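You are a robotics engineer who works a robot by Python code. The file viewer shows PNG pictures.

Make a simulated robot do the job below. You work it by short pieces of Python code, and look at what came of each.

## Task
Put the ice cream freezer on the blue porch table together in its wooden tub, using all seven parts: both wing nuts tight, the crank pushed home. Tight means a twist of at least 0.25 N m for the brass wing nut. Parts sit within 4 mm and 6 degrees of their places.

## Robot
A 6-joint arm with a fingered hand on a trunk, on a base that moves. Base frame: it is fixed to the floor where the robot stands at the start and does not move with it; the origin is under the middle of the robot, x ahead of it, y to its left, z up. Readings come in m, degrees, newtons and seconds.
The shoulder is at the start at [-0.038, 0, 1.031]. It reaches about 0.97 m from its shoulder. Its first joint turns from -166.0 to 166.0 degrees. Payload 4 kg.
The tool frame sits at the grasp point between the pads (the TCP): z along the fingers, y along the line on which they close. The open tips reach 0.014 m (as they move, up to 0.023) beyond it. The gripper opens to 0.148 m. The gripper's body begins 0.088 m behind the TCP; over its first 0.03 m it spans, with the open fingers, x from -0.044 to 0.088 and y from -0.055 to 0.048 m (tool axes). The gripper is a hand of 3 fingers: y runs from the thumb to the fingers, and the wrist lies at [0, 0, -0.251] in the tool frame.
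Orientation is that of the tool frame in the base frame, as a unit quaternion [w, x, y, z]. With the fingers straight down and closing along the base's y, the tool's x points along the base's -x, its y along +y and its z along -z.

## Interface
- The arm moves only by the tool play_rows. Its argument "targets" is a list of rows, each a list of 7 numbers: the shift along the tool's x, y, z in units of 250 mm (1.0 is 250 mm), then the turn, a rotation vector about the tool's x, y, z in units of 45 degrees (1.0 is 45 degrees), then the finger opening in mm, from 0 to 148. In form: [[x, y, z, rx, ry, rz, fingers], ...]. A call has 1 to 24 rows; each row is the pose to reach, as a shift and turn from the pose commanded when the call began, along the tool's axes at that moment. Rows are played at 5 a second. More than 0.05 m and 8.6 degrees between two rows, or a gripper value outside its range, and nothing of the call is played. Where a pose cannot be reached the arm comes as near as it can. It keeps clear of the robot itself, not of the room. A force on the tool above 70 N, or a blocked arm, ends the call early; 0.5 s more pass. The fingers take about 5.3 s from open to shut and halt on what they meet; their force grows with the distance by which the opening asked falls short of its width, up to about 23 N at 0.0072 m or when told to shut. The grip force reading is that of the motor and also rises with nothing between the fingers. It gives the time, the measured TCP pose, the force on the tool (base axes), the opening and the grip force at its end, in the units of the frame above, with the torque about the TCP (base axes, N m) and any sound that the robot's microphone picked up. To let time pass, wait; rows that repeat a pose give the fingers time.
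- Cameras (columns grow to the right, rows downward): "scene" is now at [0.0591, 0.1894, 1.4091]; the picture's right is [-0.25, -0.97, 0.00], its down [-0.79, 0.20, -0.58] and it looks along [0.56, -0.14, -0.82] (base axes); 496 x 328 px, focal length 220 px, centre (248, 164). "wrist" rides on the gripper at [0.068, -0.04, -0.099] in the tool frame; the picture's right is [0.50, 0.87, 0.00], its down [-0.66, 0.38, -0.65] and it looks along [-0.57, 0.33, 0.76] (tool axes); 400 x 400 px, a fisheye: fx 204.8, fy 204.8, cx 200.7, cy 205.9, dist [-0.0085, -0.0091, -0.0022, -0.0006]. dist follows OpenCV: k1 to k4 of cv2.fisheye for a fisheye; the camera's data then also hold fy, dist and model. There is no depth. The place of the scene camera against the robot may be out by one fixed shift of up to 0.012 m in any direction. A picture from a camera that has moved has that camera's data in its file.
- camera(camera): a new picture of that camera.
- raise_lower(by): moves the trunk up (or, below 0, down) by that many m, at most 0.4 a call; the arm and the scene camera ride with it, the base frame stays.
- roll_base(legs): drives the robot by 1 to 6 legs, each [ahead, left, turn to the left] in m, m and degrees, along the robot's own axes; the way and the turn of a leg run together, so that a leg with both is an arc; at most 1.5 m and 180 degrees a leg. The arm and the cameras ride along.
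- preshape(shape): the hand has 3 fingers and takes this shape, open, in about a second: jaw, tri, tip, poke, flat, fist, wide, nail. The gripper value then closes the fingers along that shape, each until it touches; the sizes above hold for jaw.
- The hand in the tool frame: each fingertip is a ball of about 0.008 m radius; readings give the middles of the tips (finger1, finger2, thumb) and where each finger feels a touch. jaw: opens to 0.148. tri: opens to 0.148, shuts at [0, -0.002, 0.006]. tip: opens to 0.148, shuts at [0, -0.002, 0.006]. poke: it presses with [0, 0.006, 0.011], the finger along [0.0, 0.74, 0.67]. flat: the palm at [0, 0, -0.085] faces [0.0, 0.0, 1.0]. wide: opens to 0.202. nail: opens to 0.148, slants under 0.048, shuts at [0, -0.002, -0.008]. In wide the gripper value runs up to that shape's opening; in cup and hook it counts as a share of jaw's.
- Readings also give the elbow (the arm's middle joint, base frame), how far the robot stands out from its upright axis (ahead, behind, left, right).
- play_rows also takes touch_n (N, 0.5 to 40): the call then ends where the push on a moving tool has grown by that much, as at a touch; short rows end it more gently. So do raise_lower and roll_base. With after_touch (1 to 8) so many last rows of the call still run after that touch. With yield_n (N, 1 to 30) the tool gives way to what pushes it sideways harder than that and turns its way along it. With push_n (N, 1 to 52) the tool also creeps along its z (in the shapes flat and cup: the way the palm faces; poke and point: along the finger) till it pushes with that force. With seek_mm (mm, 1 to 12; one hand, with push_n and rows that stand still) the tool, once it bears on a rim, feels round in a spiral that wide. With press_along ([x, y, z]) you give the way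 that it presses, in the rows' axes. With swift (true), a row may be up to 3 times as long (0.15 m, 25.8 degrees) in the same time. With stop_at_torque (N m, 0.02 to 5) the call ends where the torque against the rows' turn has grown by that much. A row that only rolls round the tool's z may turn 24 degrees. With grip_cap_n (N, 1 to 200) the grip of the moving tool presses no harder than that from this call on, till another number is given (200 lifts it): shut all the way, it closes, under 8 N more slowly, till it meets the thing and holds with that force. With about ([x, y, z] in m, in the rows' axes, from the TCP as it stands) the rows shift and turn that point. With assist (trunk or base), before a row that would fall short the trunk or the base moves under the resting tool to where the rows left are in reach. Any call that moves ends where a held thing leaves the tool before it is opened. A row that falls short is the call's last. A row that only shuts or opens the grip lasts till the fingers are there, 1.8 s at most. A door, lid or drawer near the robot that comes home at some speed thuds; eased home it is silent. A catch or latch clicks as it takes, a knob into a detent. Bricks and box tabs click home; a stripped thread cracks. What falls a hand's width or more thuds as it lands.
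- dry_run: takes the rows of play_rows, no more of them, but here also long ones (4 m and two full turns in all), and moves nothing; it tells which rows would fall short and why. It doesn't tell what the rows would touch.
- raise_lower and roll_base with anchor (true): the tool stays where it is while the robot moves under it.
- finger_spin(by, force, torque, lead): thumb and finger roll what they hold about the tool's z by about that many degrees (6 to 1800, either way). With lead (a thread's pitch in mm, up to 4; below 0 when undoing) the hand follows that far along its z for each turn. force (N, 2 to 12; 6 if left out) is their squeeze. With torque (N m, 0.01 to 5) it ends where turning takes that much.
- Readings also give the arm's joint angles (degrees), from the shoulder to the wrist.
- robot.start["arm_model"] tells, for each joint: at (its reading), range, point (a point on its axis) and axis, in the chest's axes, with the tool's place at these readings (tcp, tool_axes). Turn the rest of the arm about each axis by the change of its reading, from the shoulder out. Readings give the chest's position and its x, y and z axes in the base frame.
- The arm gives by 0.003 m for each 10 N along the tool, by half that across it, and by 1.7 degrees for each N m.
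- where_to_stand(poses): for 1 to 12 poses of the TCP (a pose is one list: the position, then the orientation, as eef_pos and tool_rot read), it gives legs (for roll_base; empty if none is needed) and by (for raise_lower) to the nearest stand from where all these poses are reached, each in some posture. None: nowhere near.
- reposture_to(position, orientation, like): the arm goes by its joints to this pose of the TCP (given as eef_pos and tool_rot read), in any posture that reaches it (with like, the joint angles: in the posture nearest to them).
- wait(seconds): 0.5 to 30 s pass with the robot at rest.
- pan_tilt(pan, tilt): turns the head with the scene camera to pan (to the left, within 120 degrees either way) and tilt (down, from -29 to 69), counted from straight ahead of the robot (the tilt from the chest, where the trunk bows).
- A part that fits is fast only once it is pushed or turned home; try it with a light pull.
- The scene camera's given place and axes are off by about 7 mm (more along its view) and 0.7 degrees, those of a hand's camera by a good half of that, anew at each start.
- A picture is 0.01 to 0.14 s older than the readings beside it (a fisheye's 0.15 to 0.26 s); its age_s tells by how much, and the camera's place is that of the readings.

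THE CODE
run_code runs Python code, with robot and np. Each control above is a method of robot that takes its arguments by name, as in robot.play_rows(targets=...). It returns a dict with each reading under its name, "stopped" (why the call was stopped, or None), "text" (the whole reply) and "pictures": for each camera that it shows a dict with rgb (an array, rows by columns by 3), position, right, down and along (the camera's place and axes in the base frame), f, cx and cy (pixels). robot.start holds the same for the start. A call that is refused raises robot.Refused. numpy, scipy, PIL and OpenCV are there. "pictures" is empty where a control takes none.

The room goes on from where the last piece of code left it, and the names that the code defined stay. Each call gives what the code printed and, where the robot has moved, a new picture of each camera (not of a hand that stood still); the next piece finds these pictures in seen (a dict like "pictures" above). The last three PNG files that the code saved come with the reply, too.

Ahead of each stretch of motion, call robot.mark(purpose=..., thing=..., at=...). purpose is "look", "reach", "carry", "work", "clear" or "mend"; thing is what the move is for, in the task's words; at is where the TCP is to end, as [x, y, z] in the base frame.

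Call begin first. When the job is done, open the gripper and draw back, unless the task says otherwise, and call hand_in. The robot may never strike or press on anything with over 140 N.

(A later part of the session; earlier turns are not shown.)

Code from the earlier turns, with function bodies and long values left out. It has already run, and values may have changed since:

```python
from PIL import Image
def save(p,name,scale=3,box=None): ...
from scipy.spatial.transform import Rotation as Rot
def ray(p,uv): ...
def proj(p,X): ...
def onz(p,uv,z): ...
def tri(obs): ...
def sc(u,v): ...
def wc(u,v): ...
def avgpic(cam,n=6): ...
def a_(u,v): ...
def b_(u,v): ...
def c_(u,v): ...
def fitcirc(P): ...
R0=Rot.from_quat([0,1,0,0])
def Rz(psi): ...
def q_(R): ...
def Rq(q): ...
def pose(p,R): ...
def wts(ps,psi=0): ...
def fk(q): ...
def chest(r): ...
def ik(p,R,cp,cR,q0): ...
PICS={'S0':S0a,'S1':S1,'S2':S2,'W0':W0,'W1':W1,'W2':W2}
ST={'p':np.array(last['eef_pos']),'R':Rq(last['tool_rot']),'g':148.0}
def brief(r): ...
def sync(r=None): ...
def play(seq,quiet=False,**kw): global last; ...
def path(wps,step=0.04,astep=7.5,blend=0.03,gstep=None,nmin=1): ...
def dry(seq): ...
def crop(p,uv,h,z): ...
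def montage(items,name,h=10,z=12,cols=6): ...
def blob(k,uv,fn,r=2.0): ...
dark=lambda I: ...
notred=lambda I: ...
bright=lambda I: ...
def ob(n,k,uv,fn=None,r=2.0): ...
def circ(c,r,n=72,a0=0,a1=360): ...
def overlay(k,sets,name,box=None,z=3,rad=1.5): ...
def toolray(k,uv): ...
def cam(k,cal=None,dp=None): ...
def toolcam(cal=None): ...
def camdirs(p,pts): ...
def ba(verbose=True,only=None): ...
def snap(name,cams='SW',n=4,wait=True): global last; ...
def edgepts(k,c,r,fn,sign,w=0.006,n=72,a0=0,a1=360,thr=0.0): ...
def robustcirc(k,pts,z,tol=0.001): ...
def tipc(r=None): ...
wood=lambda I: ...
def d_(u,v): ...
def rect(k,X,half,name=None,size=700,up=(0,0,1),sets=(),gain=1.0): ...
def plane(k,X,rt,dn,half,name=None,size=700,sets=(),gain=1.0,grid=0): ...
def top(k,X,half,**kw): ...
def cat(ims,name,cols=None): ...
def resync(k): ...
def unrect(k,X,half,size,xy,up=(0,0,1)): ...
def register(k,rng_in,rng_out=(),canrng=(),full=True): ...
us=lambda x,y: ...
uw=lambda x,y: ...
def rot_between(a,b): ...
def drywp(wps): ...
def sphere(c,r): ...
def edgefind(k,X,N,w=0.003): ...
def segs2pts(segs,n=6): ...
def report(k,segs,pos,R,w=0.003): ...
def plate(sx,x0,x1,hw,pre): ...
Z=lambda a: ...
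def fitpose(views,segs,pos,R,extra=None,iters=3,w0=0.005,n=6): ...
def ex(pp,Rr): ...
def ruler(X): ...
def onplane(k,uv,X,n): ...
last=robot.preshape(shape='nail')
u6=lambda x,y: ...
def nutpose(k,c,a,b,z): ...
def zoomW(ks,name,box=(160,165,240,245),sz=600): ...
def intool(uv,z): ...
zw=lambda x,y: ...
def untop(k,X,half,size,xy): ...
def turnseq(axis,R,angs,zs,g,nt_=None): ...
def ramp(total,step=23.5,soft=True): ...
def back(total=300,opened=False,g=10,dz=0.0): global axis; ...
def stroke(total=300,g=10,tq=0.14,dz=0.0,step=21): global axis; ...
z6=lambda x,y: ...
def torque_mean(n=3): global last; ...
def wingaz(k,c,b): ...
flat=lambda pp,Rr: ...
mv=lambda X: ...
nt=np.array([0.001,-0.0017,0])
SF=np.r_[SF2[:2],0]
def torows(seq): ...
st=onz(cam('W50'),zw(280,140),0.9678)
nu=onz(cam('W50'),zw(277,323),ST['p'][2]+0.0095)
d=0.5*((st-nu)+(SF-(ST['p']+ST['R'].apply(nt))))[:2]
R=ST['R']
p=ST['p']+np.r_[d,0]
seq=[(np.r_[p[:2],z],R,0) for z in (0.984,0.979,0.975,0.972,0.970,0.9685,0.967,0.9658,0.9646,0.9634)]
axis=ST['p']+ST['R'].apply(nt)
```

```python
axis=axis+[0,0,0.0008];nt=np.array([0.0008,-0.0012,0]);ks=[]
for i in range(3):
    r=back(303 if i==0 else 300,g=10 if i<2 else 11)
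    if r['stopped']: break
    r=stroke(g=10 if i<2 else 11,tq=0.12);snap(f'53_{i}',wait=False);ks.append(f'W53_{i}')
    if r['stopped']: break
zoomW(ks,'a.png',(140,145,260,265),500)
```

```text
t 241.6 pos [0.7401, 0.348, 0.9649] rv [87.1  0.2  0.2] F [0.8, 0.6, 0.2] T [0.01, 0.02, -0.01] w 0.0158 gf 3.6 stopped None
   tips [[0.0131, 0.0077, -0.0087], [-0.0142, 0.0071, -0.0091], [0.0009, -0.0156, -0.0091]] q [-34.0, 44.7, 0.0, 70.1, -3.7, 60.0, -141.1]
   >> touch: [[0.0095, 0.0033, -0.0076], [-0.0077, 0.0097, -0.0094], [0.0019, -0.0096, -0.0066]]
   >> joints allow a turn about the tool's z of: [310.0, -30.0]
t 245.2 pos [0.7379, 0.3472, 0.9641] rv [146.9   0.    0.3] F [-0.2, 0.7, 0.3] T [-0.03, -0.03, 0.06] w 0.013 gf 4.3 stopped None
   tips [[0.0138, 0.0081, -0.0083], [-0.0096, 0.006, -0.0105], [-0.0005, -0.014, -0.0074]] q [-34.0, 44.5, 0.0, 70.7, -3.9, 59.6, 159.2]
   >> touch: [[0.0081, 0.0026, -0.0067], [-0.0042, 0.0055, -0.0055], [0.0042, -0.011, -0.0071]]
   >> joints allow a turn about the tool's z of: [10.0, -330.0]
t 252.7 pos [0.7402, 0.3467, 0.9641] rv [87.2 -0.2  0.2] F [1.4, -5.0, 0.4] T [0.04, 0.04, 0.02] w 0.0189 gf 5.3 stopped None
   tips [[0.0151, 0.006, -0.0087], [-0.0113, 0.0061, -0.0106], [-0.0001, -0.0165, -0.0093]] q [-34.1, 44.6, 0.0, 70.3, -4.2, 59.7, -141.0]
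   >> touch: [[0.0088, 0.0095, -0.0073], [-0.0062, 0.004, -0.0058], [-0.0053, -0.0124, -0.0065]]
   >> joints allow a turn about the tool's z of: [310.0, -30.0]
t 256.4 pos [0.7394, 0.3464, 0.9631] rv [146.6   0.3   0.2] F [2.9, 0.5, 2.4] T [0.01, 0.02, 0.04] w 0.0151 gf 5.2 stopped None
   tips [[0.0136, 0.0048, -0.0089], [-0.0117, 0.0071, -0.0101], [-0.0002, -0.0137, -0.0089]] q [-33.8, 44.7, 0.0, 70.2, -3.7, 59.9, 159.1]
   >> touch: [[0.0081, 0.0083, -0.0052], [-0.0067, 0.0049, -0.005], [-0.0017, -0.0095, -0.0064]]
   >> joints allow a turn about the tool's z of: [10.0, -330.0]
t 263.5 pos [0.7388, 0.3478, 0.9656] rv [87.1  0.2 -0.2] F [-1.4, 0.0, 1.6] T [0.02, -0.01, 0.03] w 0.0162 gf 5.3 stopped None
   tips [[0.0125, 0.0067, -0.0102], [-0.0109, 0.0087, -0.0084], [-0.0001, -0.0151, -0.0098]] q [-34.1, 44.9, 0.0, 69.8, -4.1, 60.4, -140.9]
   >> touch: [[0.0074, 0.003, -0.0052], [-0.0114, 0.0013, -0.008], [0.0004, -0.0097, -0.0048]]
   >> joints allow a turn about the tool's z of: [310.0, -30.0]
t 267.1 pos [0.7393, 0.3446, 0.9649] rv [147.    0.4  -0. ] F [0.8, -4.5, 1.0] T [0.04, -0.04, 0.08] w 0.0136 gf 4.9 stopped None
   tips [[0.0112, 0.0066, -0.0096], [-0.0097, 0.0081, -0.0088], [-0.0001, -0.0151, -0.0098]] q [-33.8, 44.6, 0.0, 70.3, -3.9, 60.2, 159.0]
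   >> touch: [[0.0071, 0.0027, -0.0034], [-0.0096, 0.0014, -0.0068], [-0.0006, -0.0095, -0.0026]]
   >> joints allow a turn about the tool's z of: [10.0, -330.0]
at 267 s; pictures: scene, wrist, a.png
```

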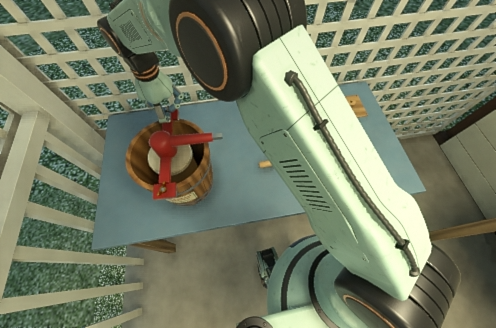

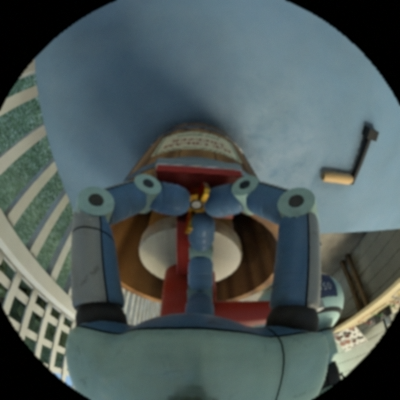

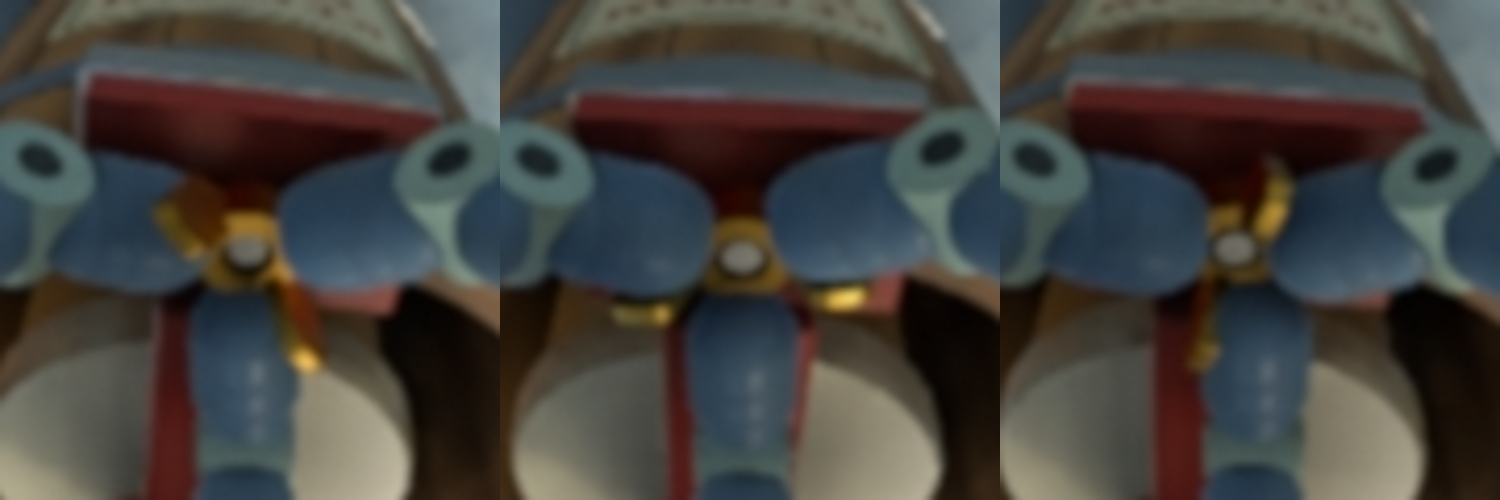

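```python
r=back(310,g=11)
r=stroke(312,g=11,tq=0.09,step=14);snap('54');zoomW(['W53_2','W54'],'a.png',(140,145,260,265),720)
```

```text
t 274.3 pos [0.7386, 0.3474, 0.9659] rv [97.1  0.2 -0.2] F [-0.1, -0.5, 0.6] T [-0.02, 0.01, 0.0] w 0.0173 gf 3.5 stopped None
   tips [[0.0125, 0.0078, -0.0094], [-0.0131, 0.007, -0.0101], [-0.0001, -0.0159, -0.0104]] q [-34.1, 44.8, 0.0, 69.9, -4.0, 60.4, -150.8]
   >> touch: [[0.0091, 0.0018, -0.0014], [-0.0066, 0.0103, -0.0091], [0.0057, -0.0124, -0.0098]]
   >> joints allow a turn about the tool's z of: [320.0, -20.0]
t 279.7 pos [0.7364, 0.3471, 0.9654] rv [151.    0.1   0.1] F [-2.3, 0.5, -0.7] T [-0.03, 0.01, 0.1] w 0.0153 gf 5.1 stopped stopped in row 24: the torque grew by the amount asked; the commanded pose is now the measured one
   tips [[0.0137, 0.0052, -0.0073], [-0.0106, 0.0062, -0.0108], [0.0008, -0.0152, -0.0092]] q [-34.1, 44.4, 0.0, 70.7, -4.0, 59.7, 155.1]
   >> touch: [[0.0118, 0.0022, -0.0016], -, [0.0049, -0.0112, -0.0057]]
   >> joints allow a turn about the tool's z of: [10.0, -320.0]
   >> stopped in row 24: the torque grew by the amount asked; the commanded pose is now the measured one
settled [0.7364, 0.3471, 0.9653] -cmd [ 0.   0.  -0.1] ['mean force: [-2.37, 0.96, 0.31]', 'touch: [[0.0106, 0.0021, -0.0026], -, [0.0051, -0.0108, -0.0052]]'] T [-0.05, -0.06, 0.09]
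at 280 s; pictures: scene, wrist, a.png
```

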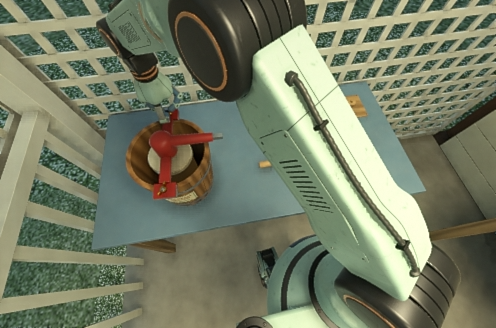

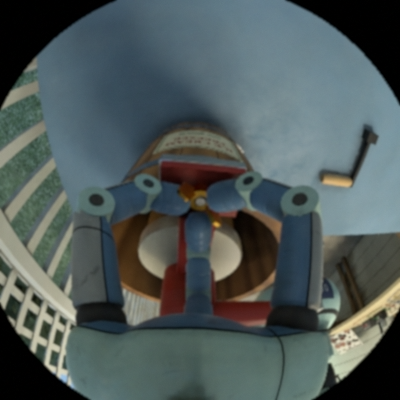

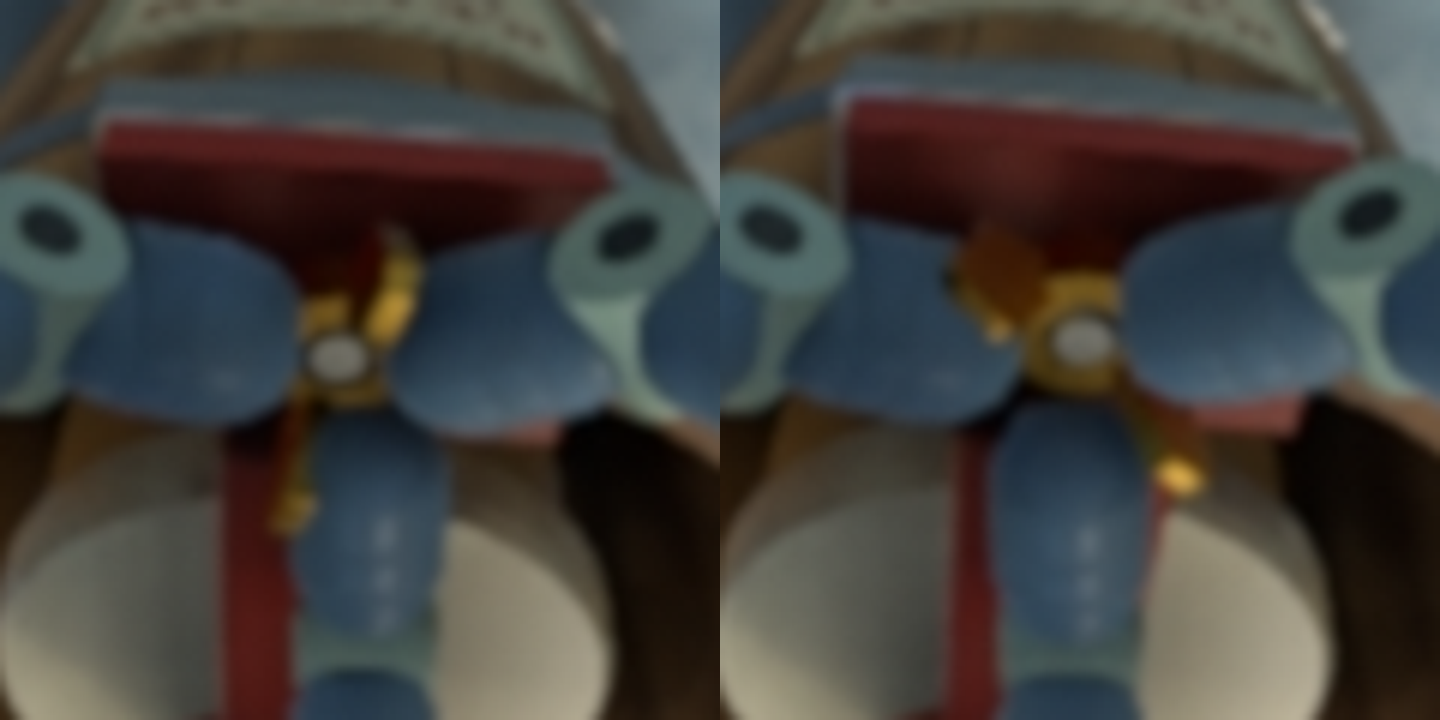

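```python
Cs=[onz(cam(k),c,0.9678) for k,c in [('W54',z6(362,342)),('W53_2',z6(338,358)),('W53_1',(140+242*120/500,145+258*120/500)),('W50',zw(280,140))]];print(np.array(Cs))
C,az,_=wingaz('W54',z6(362,342),z6(460,477));print(C,az)
axis=np.array([0.7408,0.3460,0.9650])
R=ST['R'];psi=(R*R0.inv()).as_euler('zyx',degrees=True)[0];phi=(180+psi-az)%180;D=(39-phi)%180+180;print(psi,phi,D)
c0=np.array([0.0006,-0.001,0]);c2=np.array([0.0003,0.009,0])
A=ramp(-D)
seq=[(ST['p']+[0.001,0,0.001],R*Rot.from_rotvec([0,0,-4],degrees=True),24)]+turnseq(axis,R,[-4,-4],[0.003,0.003],[41,42],c0)
seq+=turnseq(axis,R,A,[0.003]*len(A),42,c0)
seq+=turnseq(axis,R,[-D],[0.002],34,c0*0.6+c2*0.4)+turnseq(axis,R,[-D],[0.001],27,c0*0.2+c2*0.8)+turnseq(axis,R,[-D,-D],[0,0],[21,21],c2)
r=play(seq,grip_cap_n=200);snap('55');zoomW(['W55'],'a.png',(140,145,260,265),720)
```

```text
[[0.7379 0.3461 0.9678]
 [0.7389 0.3469 0.9678]
 [0.7379 0.3467 0.9678]
 [0.7402 0.3465 0.9678]]
[0.738  0.3461 0.968 ] -134.1
151.03783094449685 105.13783094449684 293.86216905550316
t 285.2 pos [0.7504, 0.3457, 0.9636] rv [85.1  0.2  0.3] F [-0.5, 0.5, 1.3] T [0.01, 0.04, -0.01] w 0.0254 gf 5.7 stopped None
   tips [[0.0181, 0.0094, -0.0099], [-0.0154, 0.008, -0.0087], [-0.0007, -0.0177, -0.0082]] q [-33.2, 46.1, 0.0, 67.2, -3.5, 61.4, -140.0]
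   >> touch: [-, [-0.0093, 0.0031, -0.0088], -]
   >> joints allow a turn about the tool's z of: [310.0, -30.0]
settled [0.7484, 0.3469, 0.964] -cmd [-1.4  1.4 -1. ] ['mean force: [-2.83, 0.99, 0.22]', 'touch: [[0.0087, 0.0081, -0.0028], [-0.0095, 0.0021, -0.0038], -]'] T [-0.02, 0.0, 0.03]
at 286 s; pictures: scene, wrist, a.png
```

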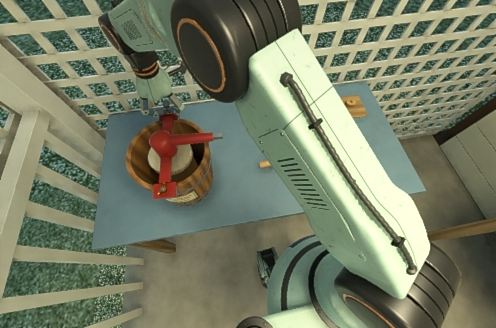

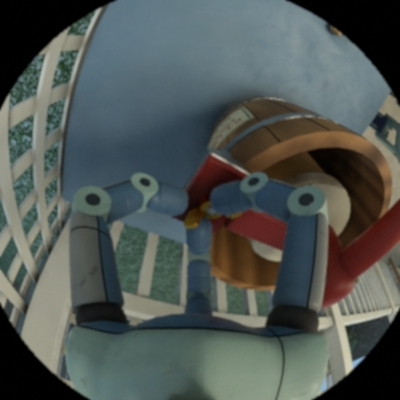

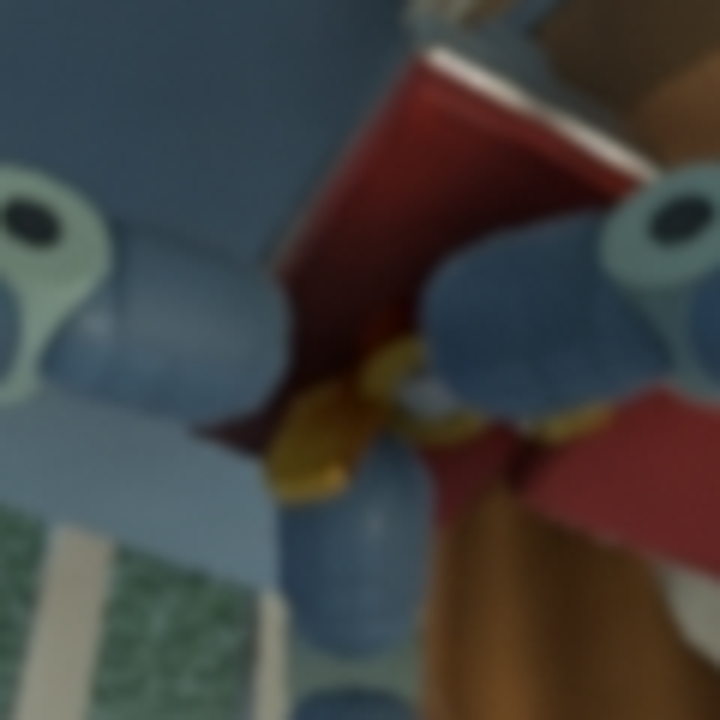

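```python
brief(last)
for zt_ in (-0.003,-0.0045):
    C=intool(z6(425,398),zt_);B=intool(z6(310,482),zt_-0.01);A=intool(z6(575,425),zt_-0.01);print(C,B,A,np.degrees(np.arctan2(*(A-B)[[1,0]])))
```

```text
t 285.7 pos [0.7484, 0.3469, 0.964] rv [85.1  0.3  0.3] F [-3.7, 0.3, -0.7] T [-0.02, 0.0, 0.03] w 0.0198 gf 0.1 stopped None
   tips [[0.0155, 0.0071, -0.0108], [-0.013, 0.0066, -0.0083], [0.0003, -0.0111, -0.0133]] q [-33.3, 46.1, 0.0, 67.5, -3.5, 61.4, -140.0]
   >> mean force: [-2.83, 0.99, 0.22]
   >> touch: [[0.0087, 0.0081, -0.0028], [-0.0095, 0.0021, -0.0038], -]
[-0.0017  0.0102 -0.003 ] [-0.0111  0.0008 -0.013 ] [ 0.0105  0.0209 -0.013 ] 42.99215545257601
[-0.0006  0.0094 -0.0045] [-0.0097  0.0001 -0.0145] [ 0.0116  0.0199 -0.0145] 42.992155452576036
at 286 s; pictures: none, as the robot has not moved
```

```python
R=ST['R'];cn=np.array([-0.0005,0.0095,0]);f2=np.array([-0.0095,0.003,0])
seq=turnseq(ST['p']+R.apply(f2),R,[3,6,9],[0,0,0],21,f2)
p1,R1,_=seq[-1];ax0=ST['p']+R.apply(cn);cn1=R1.inv().apply(ax0-p1);print(cn1)
A=list(np.arange(2.5,41,2.5))
seq+=turnseq(ax0,R1,A,[0]*len(A),21,cn1)
r=play(seq,stop_at_torque=0.26);snap('56');brief(last);zoomW(['W55','W56'],'a.png',(140,145,260,265),720)
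def tq_nut(c): 
    cw=Rq(last['tool_rot']).apply(np.array(c)*[1,1,0]);return last['ft_torque'][2]-np.cross(cw,last.get('mean force',last['wrist_force']))[2]
print('about nut',tq_nut(cn1))
```

```text
[ 0.0004  0.008  -0.    ]
t 289.3 pos [0.7488, 0.3418, 0.9639] rv [57.1  0.4  0.4] F [0.7, -1.4, 0.8] T [0.05, 0.03, 0.31] w 0.0212 gf 0.0 stopped stopped in row 12: the torque grew by the amount asked; the commanded pose is now the measured one
   tips [[0.0155, 0.0089, -0.0079], [-0.0167, 0.0102, -0.0083], [-0.0005, -0.0189, -0.0078]] q [-32.9, 45.5, 0.0, 68.6, -3.4, 60.6, -112.6]
   >> touch: [[0.0198, 0.0166, -0.011], [-0.0138, 0.0052, -0.0076], -]
   >> joints allow a turn about the tool's z of: [280.0, -60.0]
   >> stopped in row 12: the torque grew by the amount asked; the commanded pose is now the measured one
settled [0.7487, 0.3417, 0.9641] -cmd [-0.1 -0.1  0.2] ['mean force: [1.3, -2.58, 0.23]', 'touch: [[0.0187, 0.0162, -0.0101], [-0.0131, 0.0051, -0.0078], -]'] T [0.06, 0.01, 0.33]
t 289.8 pos [0.7487, 0.3417, 0.9641] rv [57.1  0.4  0.4] F [1.3, -3.0, 0.5] T [0.06, 0.01, 0.33] w 0.0209 gf 0.3 stopped None
   tips [[0.0168, 0.0097, -0.0085], [-0.0167, 0.0102, -0.0083], [-0.0005, -0.0189, -0.0078]] q [-32.9, 45.5, 0.0, 68.5, -3.4, 60.7, -112.6]
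   >> mean force: [1.3, -2.58, 0.23]
   >> touch: [[0.0187, 0.0162, -0.0101], [-0.0131, 0.0051, -0.0078], -]
about nut 0.31727978431882403
at 290 s; pictures: scene, wrist, a.png
```

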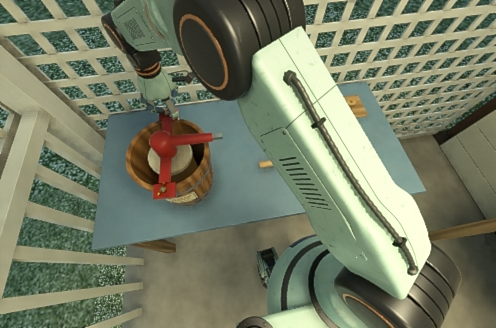

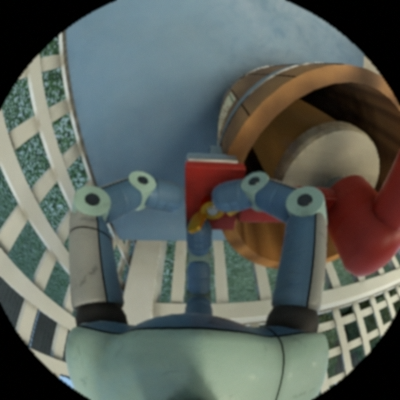

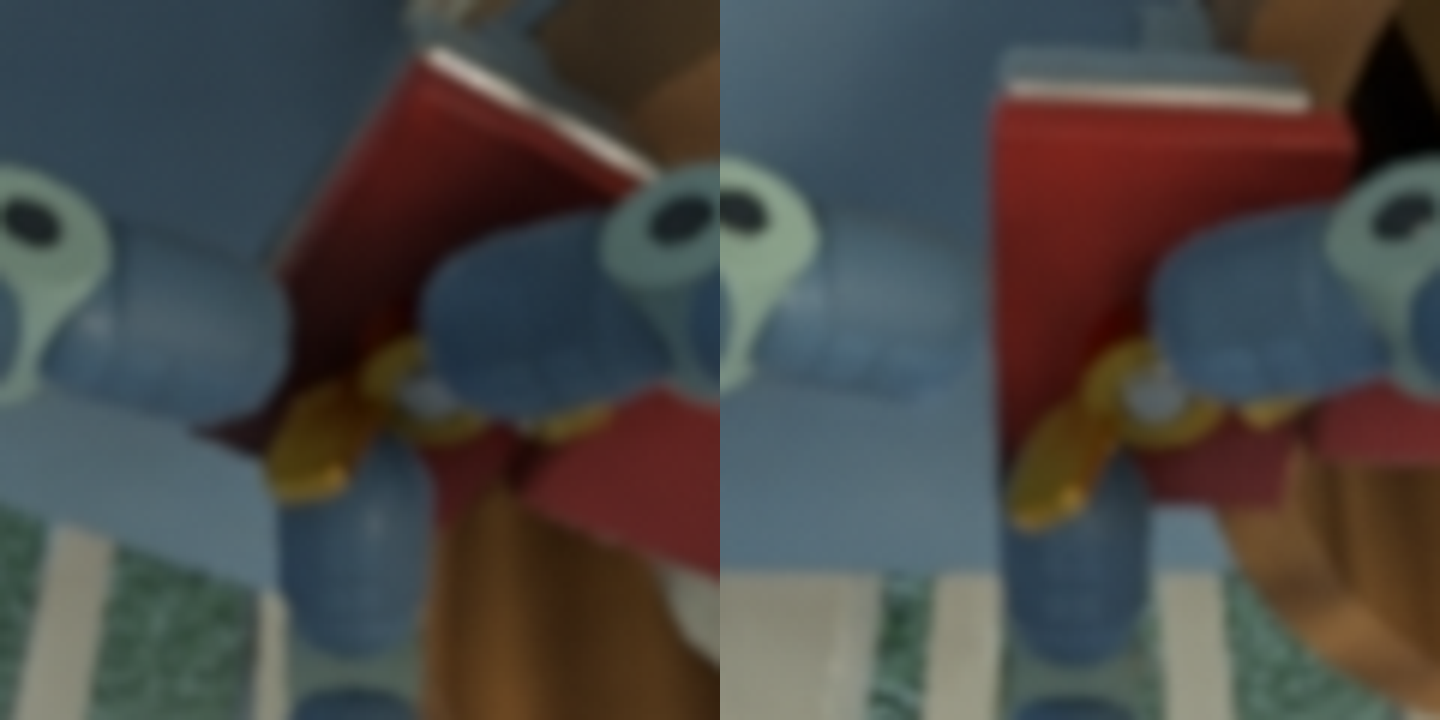

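```python
R=ST['R'];ax0=ST['p']+R.apply(cn1)
r=play(turnseq(ax0,R,[1.5,3,3],[0,0,0],21,cn1),stop_at_torque=0.12);snap('57',cams='W');print('about nut',tq_nut(cn1),last['touch'])
```

```text
t 290.7 pos [0.7483, 0.3414, 0.9637] rv [54.3  0.4  0.3] F [0.3, -2.2, 1.9] T [0.08, 0.02, 0.34] w 0.0213 gf 0.1 stopped None
   tips [[0.0153, 0.0087, -0.008], [-0.0167, 0.0102, -0.0083], [-0.0005, -0.0189, -0.0078]] q [-32.9, 45.6, 0.0, 68.5, -3.3, 60.8, -109.7]
   >> touch: [[0.0181, 0.0171, -0.0104], [-0.0139, 0.005, -0.008], -]
   >> joints allow a turn about the tool's z of: [280.0, -60.0]
settled [0.7483, 0.3415, 0.9636] -cmd [-0.3  0.1 -0.3] ['mean force: [0.06, -2.8, 1.23]', 'touch: [[0.0186, 0.0169, -0.0104], [-0.0142, 0.0046, -0.0084], -]'] T [0.02, 0.01, 0.38]
about nut 0.3613892706257719 [[0.0186, 0.0169, -0.0104], [-0.0142, 0.0046, -0.0084], None]
at 291 s; pictures: scene, wrist
```

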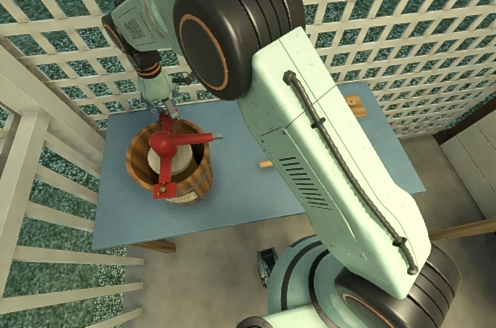

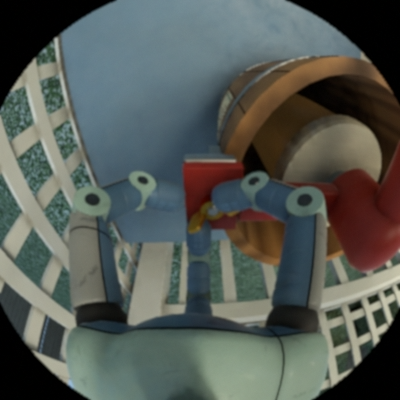

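```python
robot.mark(purpose='clear',thing='second wing nut',at=[0.75,0.335,1.0])
R=ST['R'];ax0=ST['p']+R.apply(cn1)
seq=turnseq(ax0,R,[-5,-11,-15,-15,-15,-15],[0,0,0.001,0.008,0.022,0.036],[21,21,21,25,28,28],cn1)
r=play(seq);snap('58');resync('W58')
zoomW(['W58'],'a.png',(140,125,260,245),720)
cat([top(k,(0.68,0.02,0.742),0.085,size=500,grid=0.01) for k in ['W3','W5','W6','S26','W22','W45']],'b.png',3)
```

```text
t 292.8 pos [0.7491, 0.3434, 1.0008] rv [68.9  0.4  0.3] F [-0.2, 0.0, 0.4] T [-0.02, 0.02, 0.03] w 0.0275 gf 0.0 stopped None
   tips [[0.0189, 0.0125, -0.0081], [-0.0178, 0.0104, -0.0079], [-0.0002, -0.0226, -0.0087]] q [-33.2, 43.4, 0.0, 66.4, -3.4, 65.1, -124.1]
   >> joints allow a turn about the tool's z of: [290.0, -40.0]
settled [0.7492, 0.3434, 1.0005] -cmd [-0.3  0.1  0.6] ['mean force: [0.02, -0.1, 0.17]'] T [0.02, 0.02, -0.01]
resync [-0.  -0.   0.3]
at 293 s; pictures: scene, wrist, a.png, b.png
```

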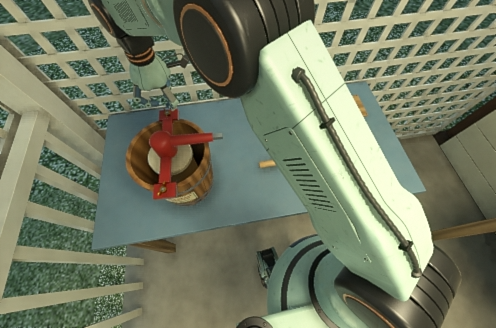

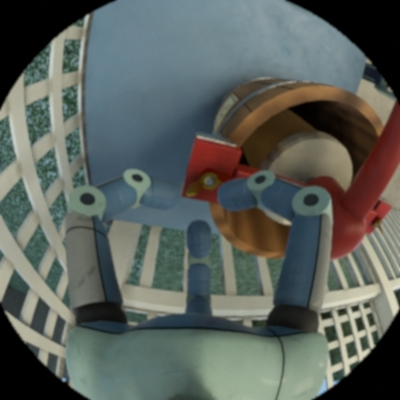

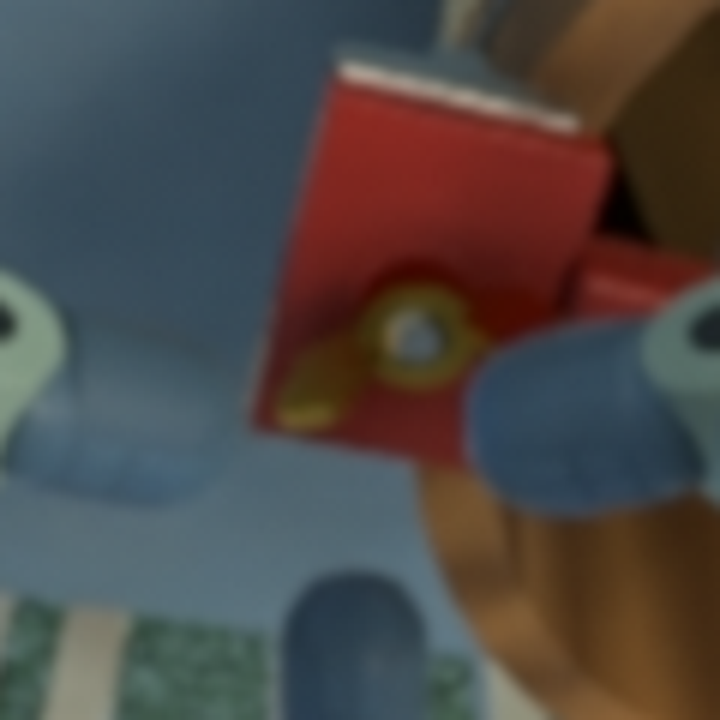

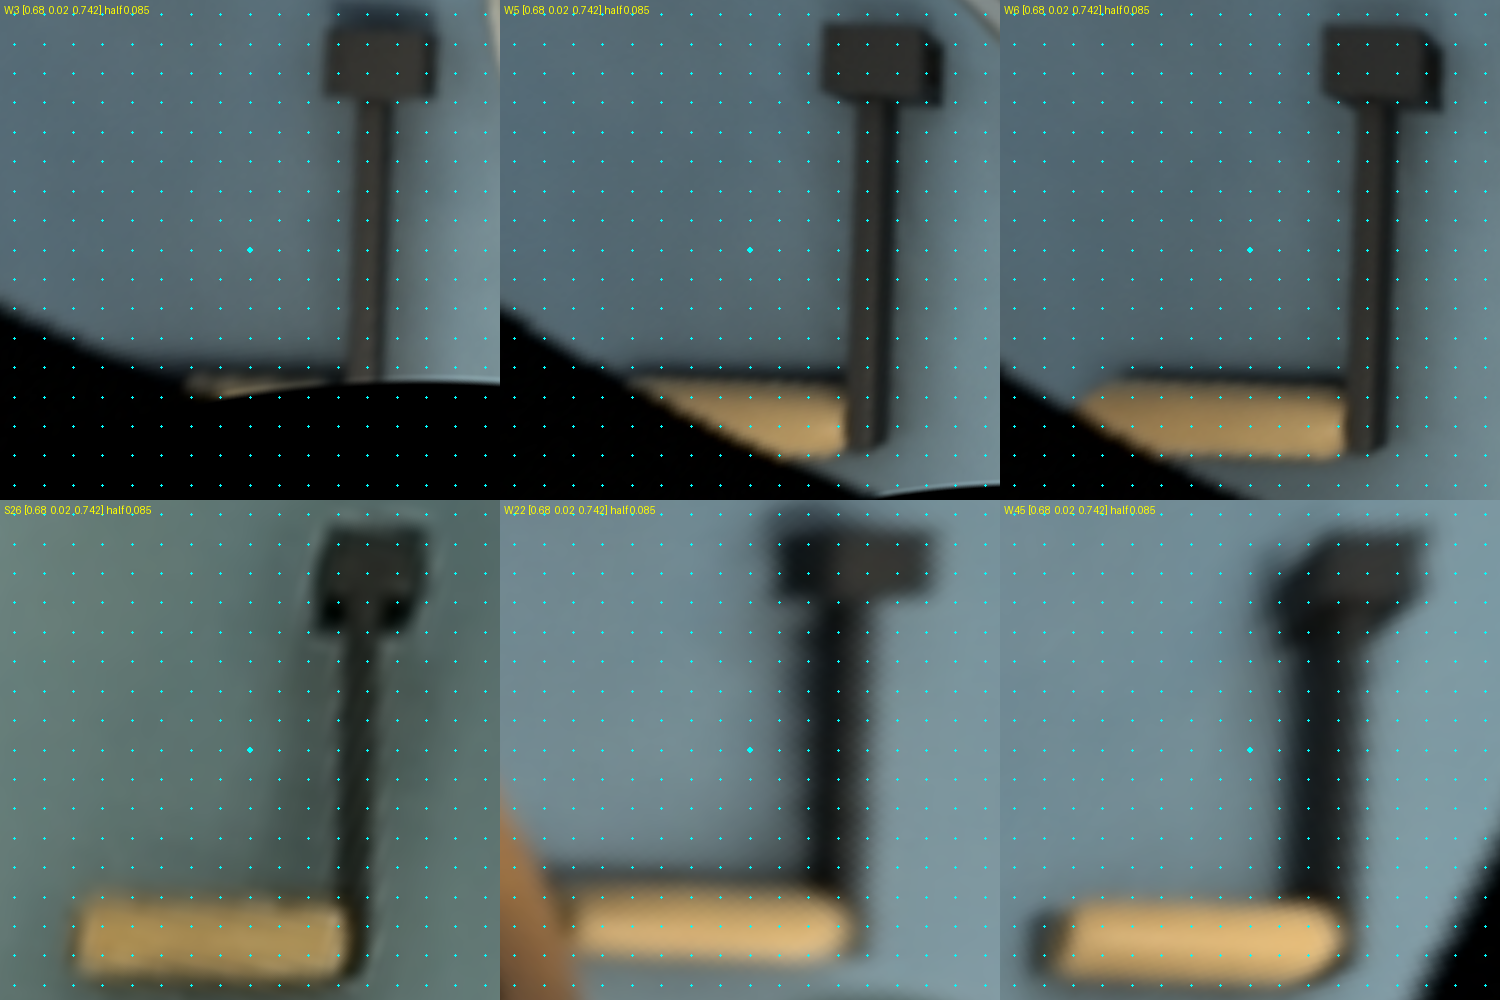

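```python
robot.mark(purpose='reach',thing='crank',at=[0.697,-0.016,0.738])
r=play(path([((0.755,0.25,1.005),Rz(52),40),((0.75,0.17,0.98),Rz(38),48)],blend=0.015),quiet=True)
last=robot.preshape(shape='jaw');ST['g']=148
seq=path([((0.70,-0.01,0.84),Rz(0),70),((0.697,-0.016,0.775),Rz(-2),40)],blend=0.015,gstep=7)
d=dry(seq)
if 'every row' in d['text']:
    r=play(seq);snap('59');resync('W59')
    top('W59',(0.68,0.02,0.745),0.085,name='a.png',size=1000,grid=0.01);save(PICS['S59'],'b.png',8,(110,85,245,215))
```

```text
dry: every row is in reach
fingertips at the last pose, as now bent (base frame): [[0.628, 0.027, 0.768], [0.766, 0.021, 0.769], [0.692, -0.098, 0.77]]
t 300.2 pos [0.694, -0.0153, 0.7761] rv [-2.1 -0.5 -0.1] F [-0.5, 1.5, -0.1] T [0.0, 0.01, 0.0] w 0.0402 gf 0.0 stopped None
   tips [[0.0232, 0.0126, 0.0049], [-0.0225, 0.0138, 0.005], [-0.0003, -0.0254, 0.0054]] q [1.8, 47.0, 0.0, 106.5, 0.5, 19.8, -89.8]
   >> joints allow a turn about the tool's z of: [260.0, -80.0]
settled [0.6938, -0.0152, 0.7763] -cmd [-3.2  0.8  1.3] ['mean force: [0.03, 0.09, 0.04]'] T [-0.03, 0.01, -0.05]
resync [-2.3  0.8  1.2]
at 301 s; pictures: scene, wrist, a.png, b.png
```

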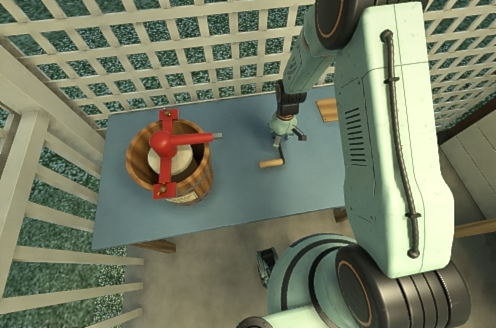

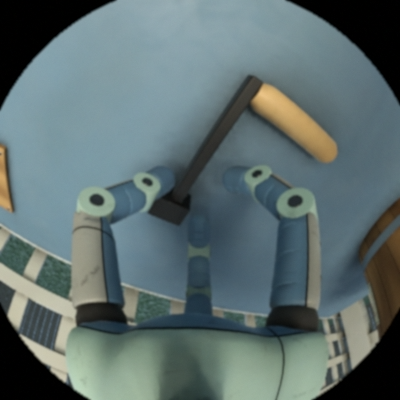

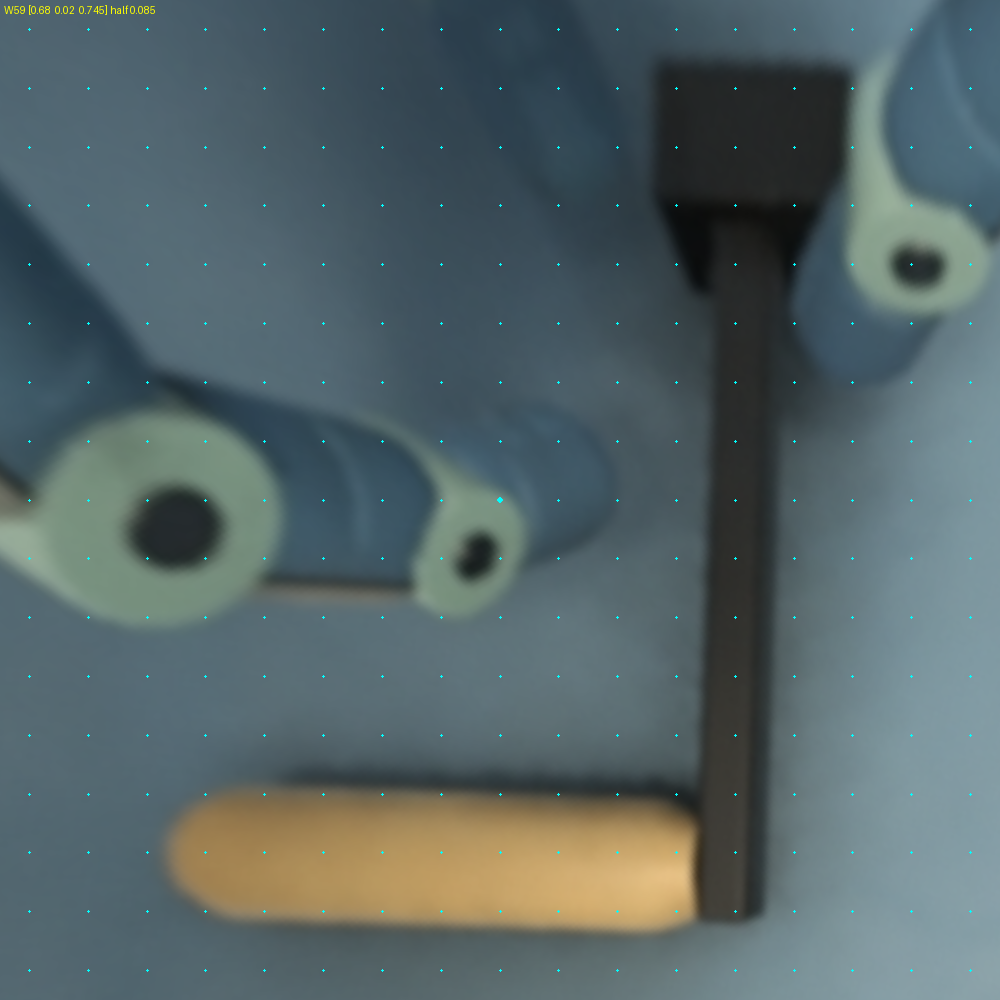

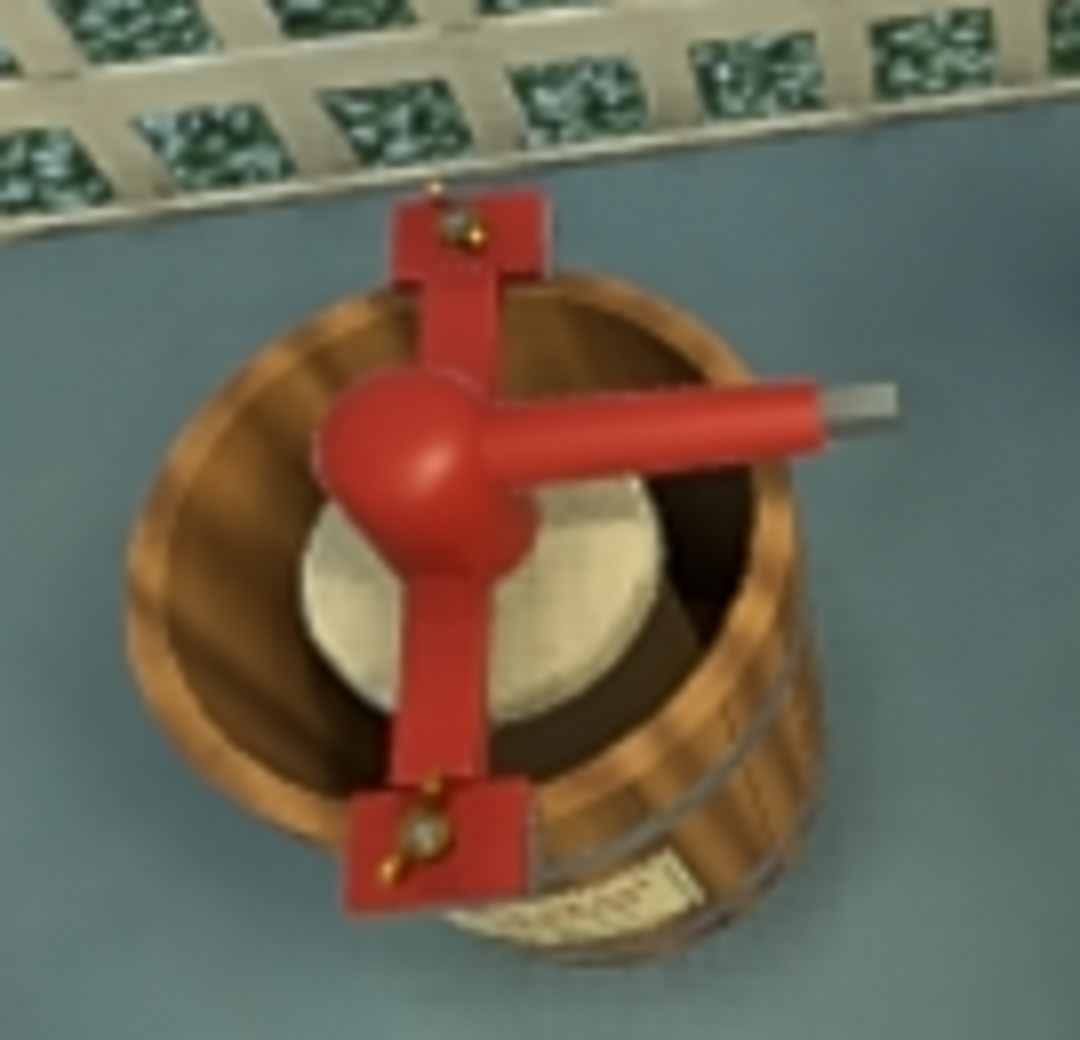

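```python
R=ST['R'];p=np.array([0.695,-0.0168,0.738])
r=play(path([(p+[0,0,0.012],R,36)],step=0.013),quiet=True)
r=play(path([(p,R,36)],step=0.005),touch_n=3)
p=ST['p']
r=play([(p,R,g) for g in (28,22,0,0,0)],grip_cap_n=200);snap('60')
save(PICS['W60'],'a.png',4,(80,40,380,300))
```

```text
t 303.2 pos [0.6953, -0.0162, 0.7383] rv [-2.1 -0.3 -0. ] F [-0.6, -0.2, -0.2] T [-0.02, -0.01, -0.02] w 0.0358 gf 0.1 stopped None
   tips [[0.0231, 0.0126, 0.0056], [-0.0214, 0.0124, 0.0059], [-0.0002, -0.0259, 0.006]] q [1.9, 52.3, 0.0, 104.2, 0.6, 16.8, -90.1]
   >> touch: [-, [-0.0357, 0.0127, -0.0051], -]
   >> joints allow a turn about the tool's z of: [260.0, -80.0]
t 305.0 pos [0.6955, -0.0164, 0.7381] rv [-2.1 -0.3 -0. ] F [0.4, 1.1, 0.0] T [0.0, -0.01, -0.04] w 0.0217 gf 23.2 stopped None
   tips [[0.0056, 0.0051, 0.0007], [-0.0056, 0.0049, 0.0013], [-0.0002, -0.0155, 0.0034]] q [1.9, 52.3, 0.0, 104.2, 0.6, 16.8, -90.1]
   >> mean force: [-0.24, -0.16, -0.01]
   >> touch: [-, -, [0.0004, -0.0101, 0.0038]]
   >> joints allow a turn about the tool's z of: [260.0, -80.0]
settled [0.6955, -0.0164, 0.7381] -cmd [0.5 0.4 0.1] ['mean force: [0.12, -0.1, -0.14]', 'touch: [-, -, [-0.0008, -0.0097, 0.0034]]'] T [0.0, -0.01, 0.02]
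at 306 s; pictures: scene, wrist, a.png
```

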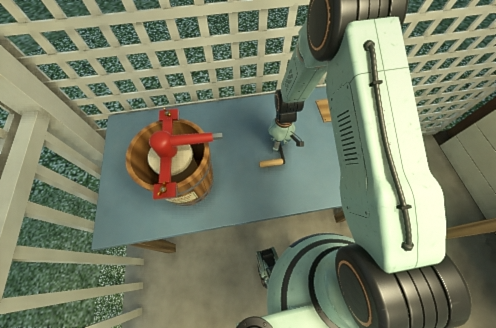

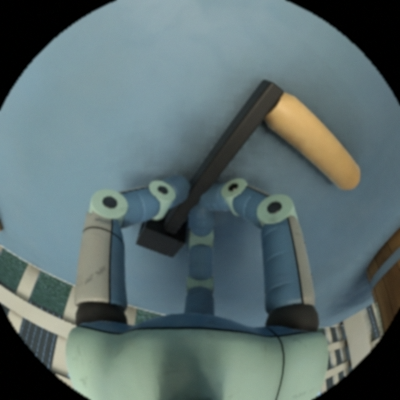

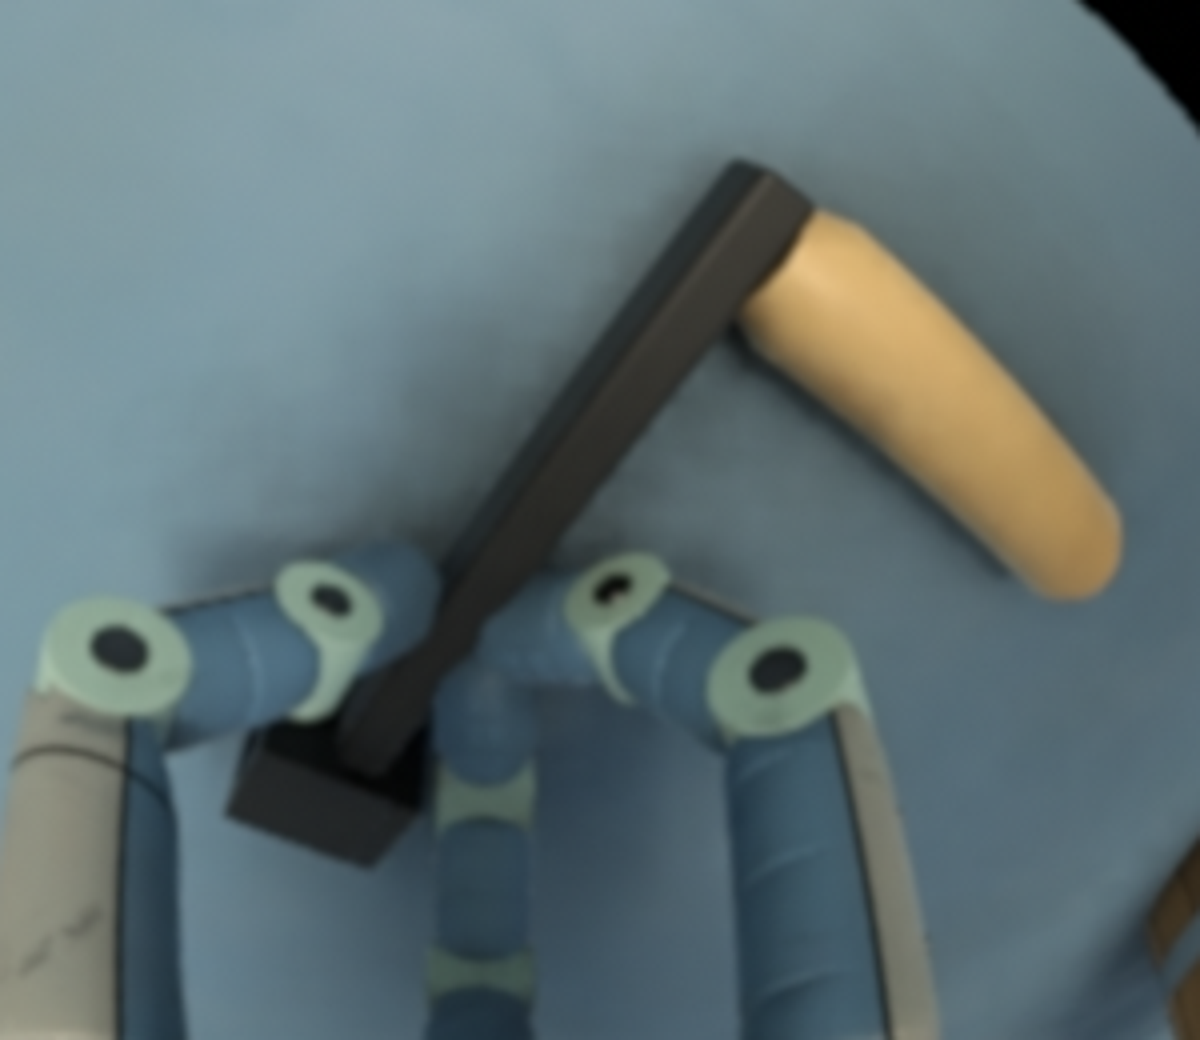

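```python
robot.mark(purpose='carry',thing='crank',at=[0.652,0.195,1.004])
R=ST['R'];p=ST['p']
r=play([(p+[0,0,dz],R,0) for dz in (0.004,0.011,0.02,0.028)]);snap('61')
cat([Image.fromarray(PICS[k]['rgb']).crop((80,40,380,300)).resize((750,650),Image.BICUBIC) for k in ['W60','W61']],'a.png')
```

```text
t 306.7 pos [0.6945, -0.016, 0.7651] rv [-2.2 -0.   0.1] F [0.3, -0.5, -1.6] T [-0.02, -0.06, -0.01] w 0.0216 gf 23.0 stopped None
   tips [[0.0056, 0.0051, 0.0007], [-0.0052, 0.0047, -0.0005], [-0.0002, -0.0155, 0.0034]] q [2.0, 48.5, 0.0, 105.8, 0.5, 19.2, -90.0]
   >> touch: [-, -, [0.0003, -0.01, 0.0026]]
   >> joints allow a turn about the tool's z of: [260.0, -80.0]
settled [0.6946, -0.016, 0.765] -cmd [-0.4  0.8 -1. ] ['mean force: [0.18, 0.1, -2.12]', 'touch: [-, -, [-0.0002, -0.0101, 0.0033]]'] T [-0.04, -0.08, 0.0]
at 307 s; pictures: scene, wrist, a.png
```

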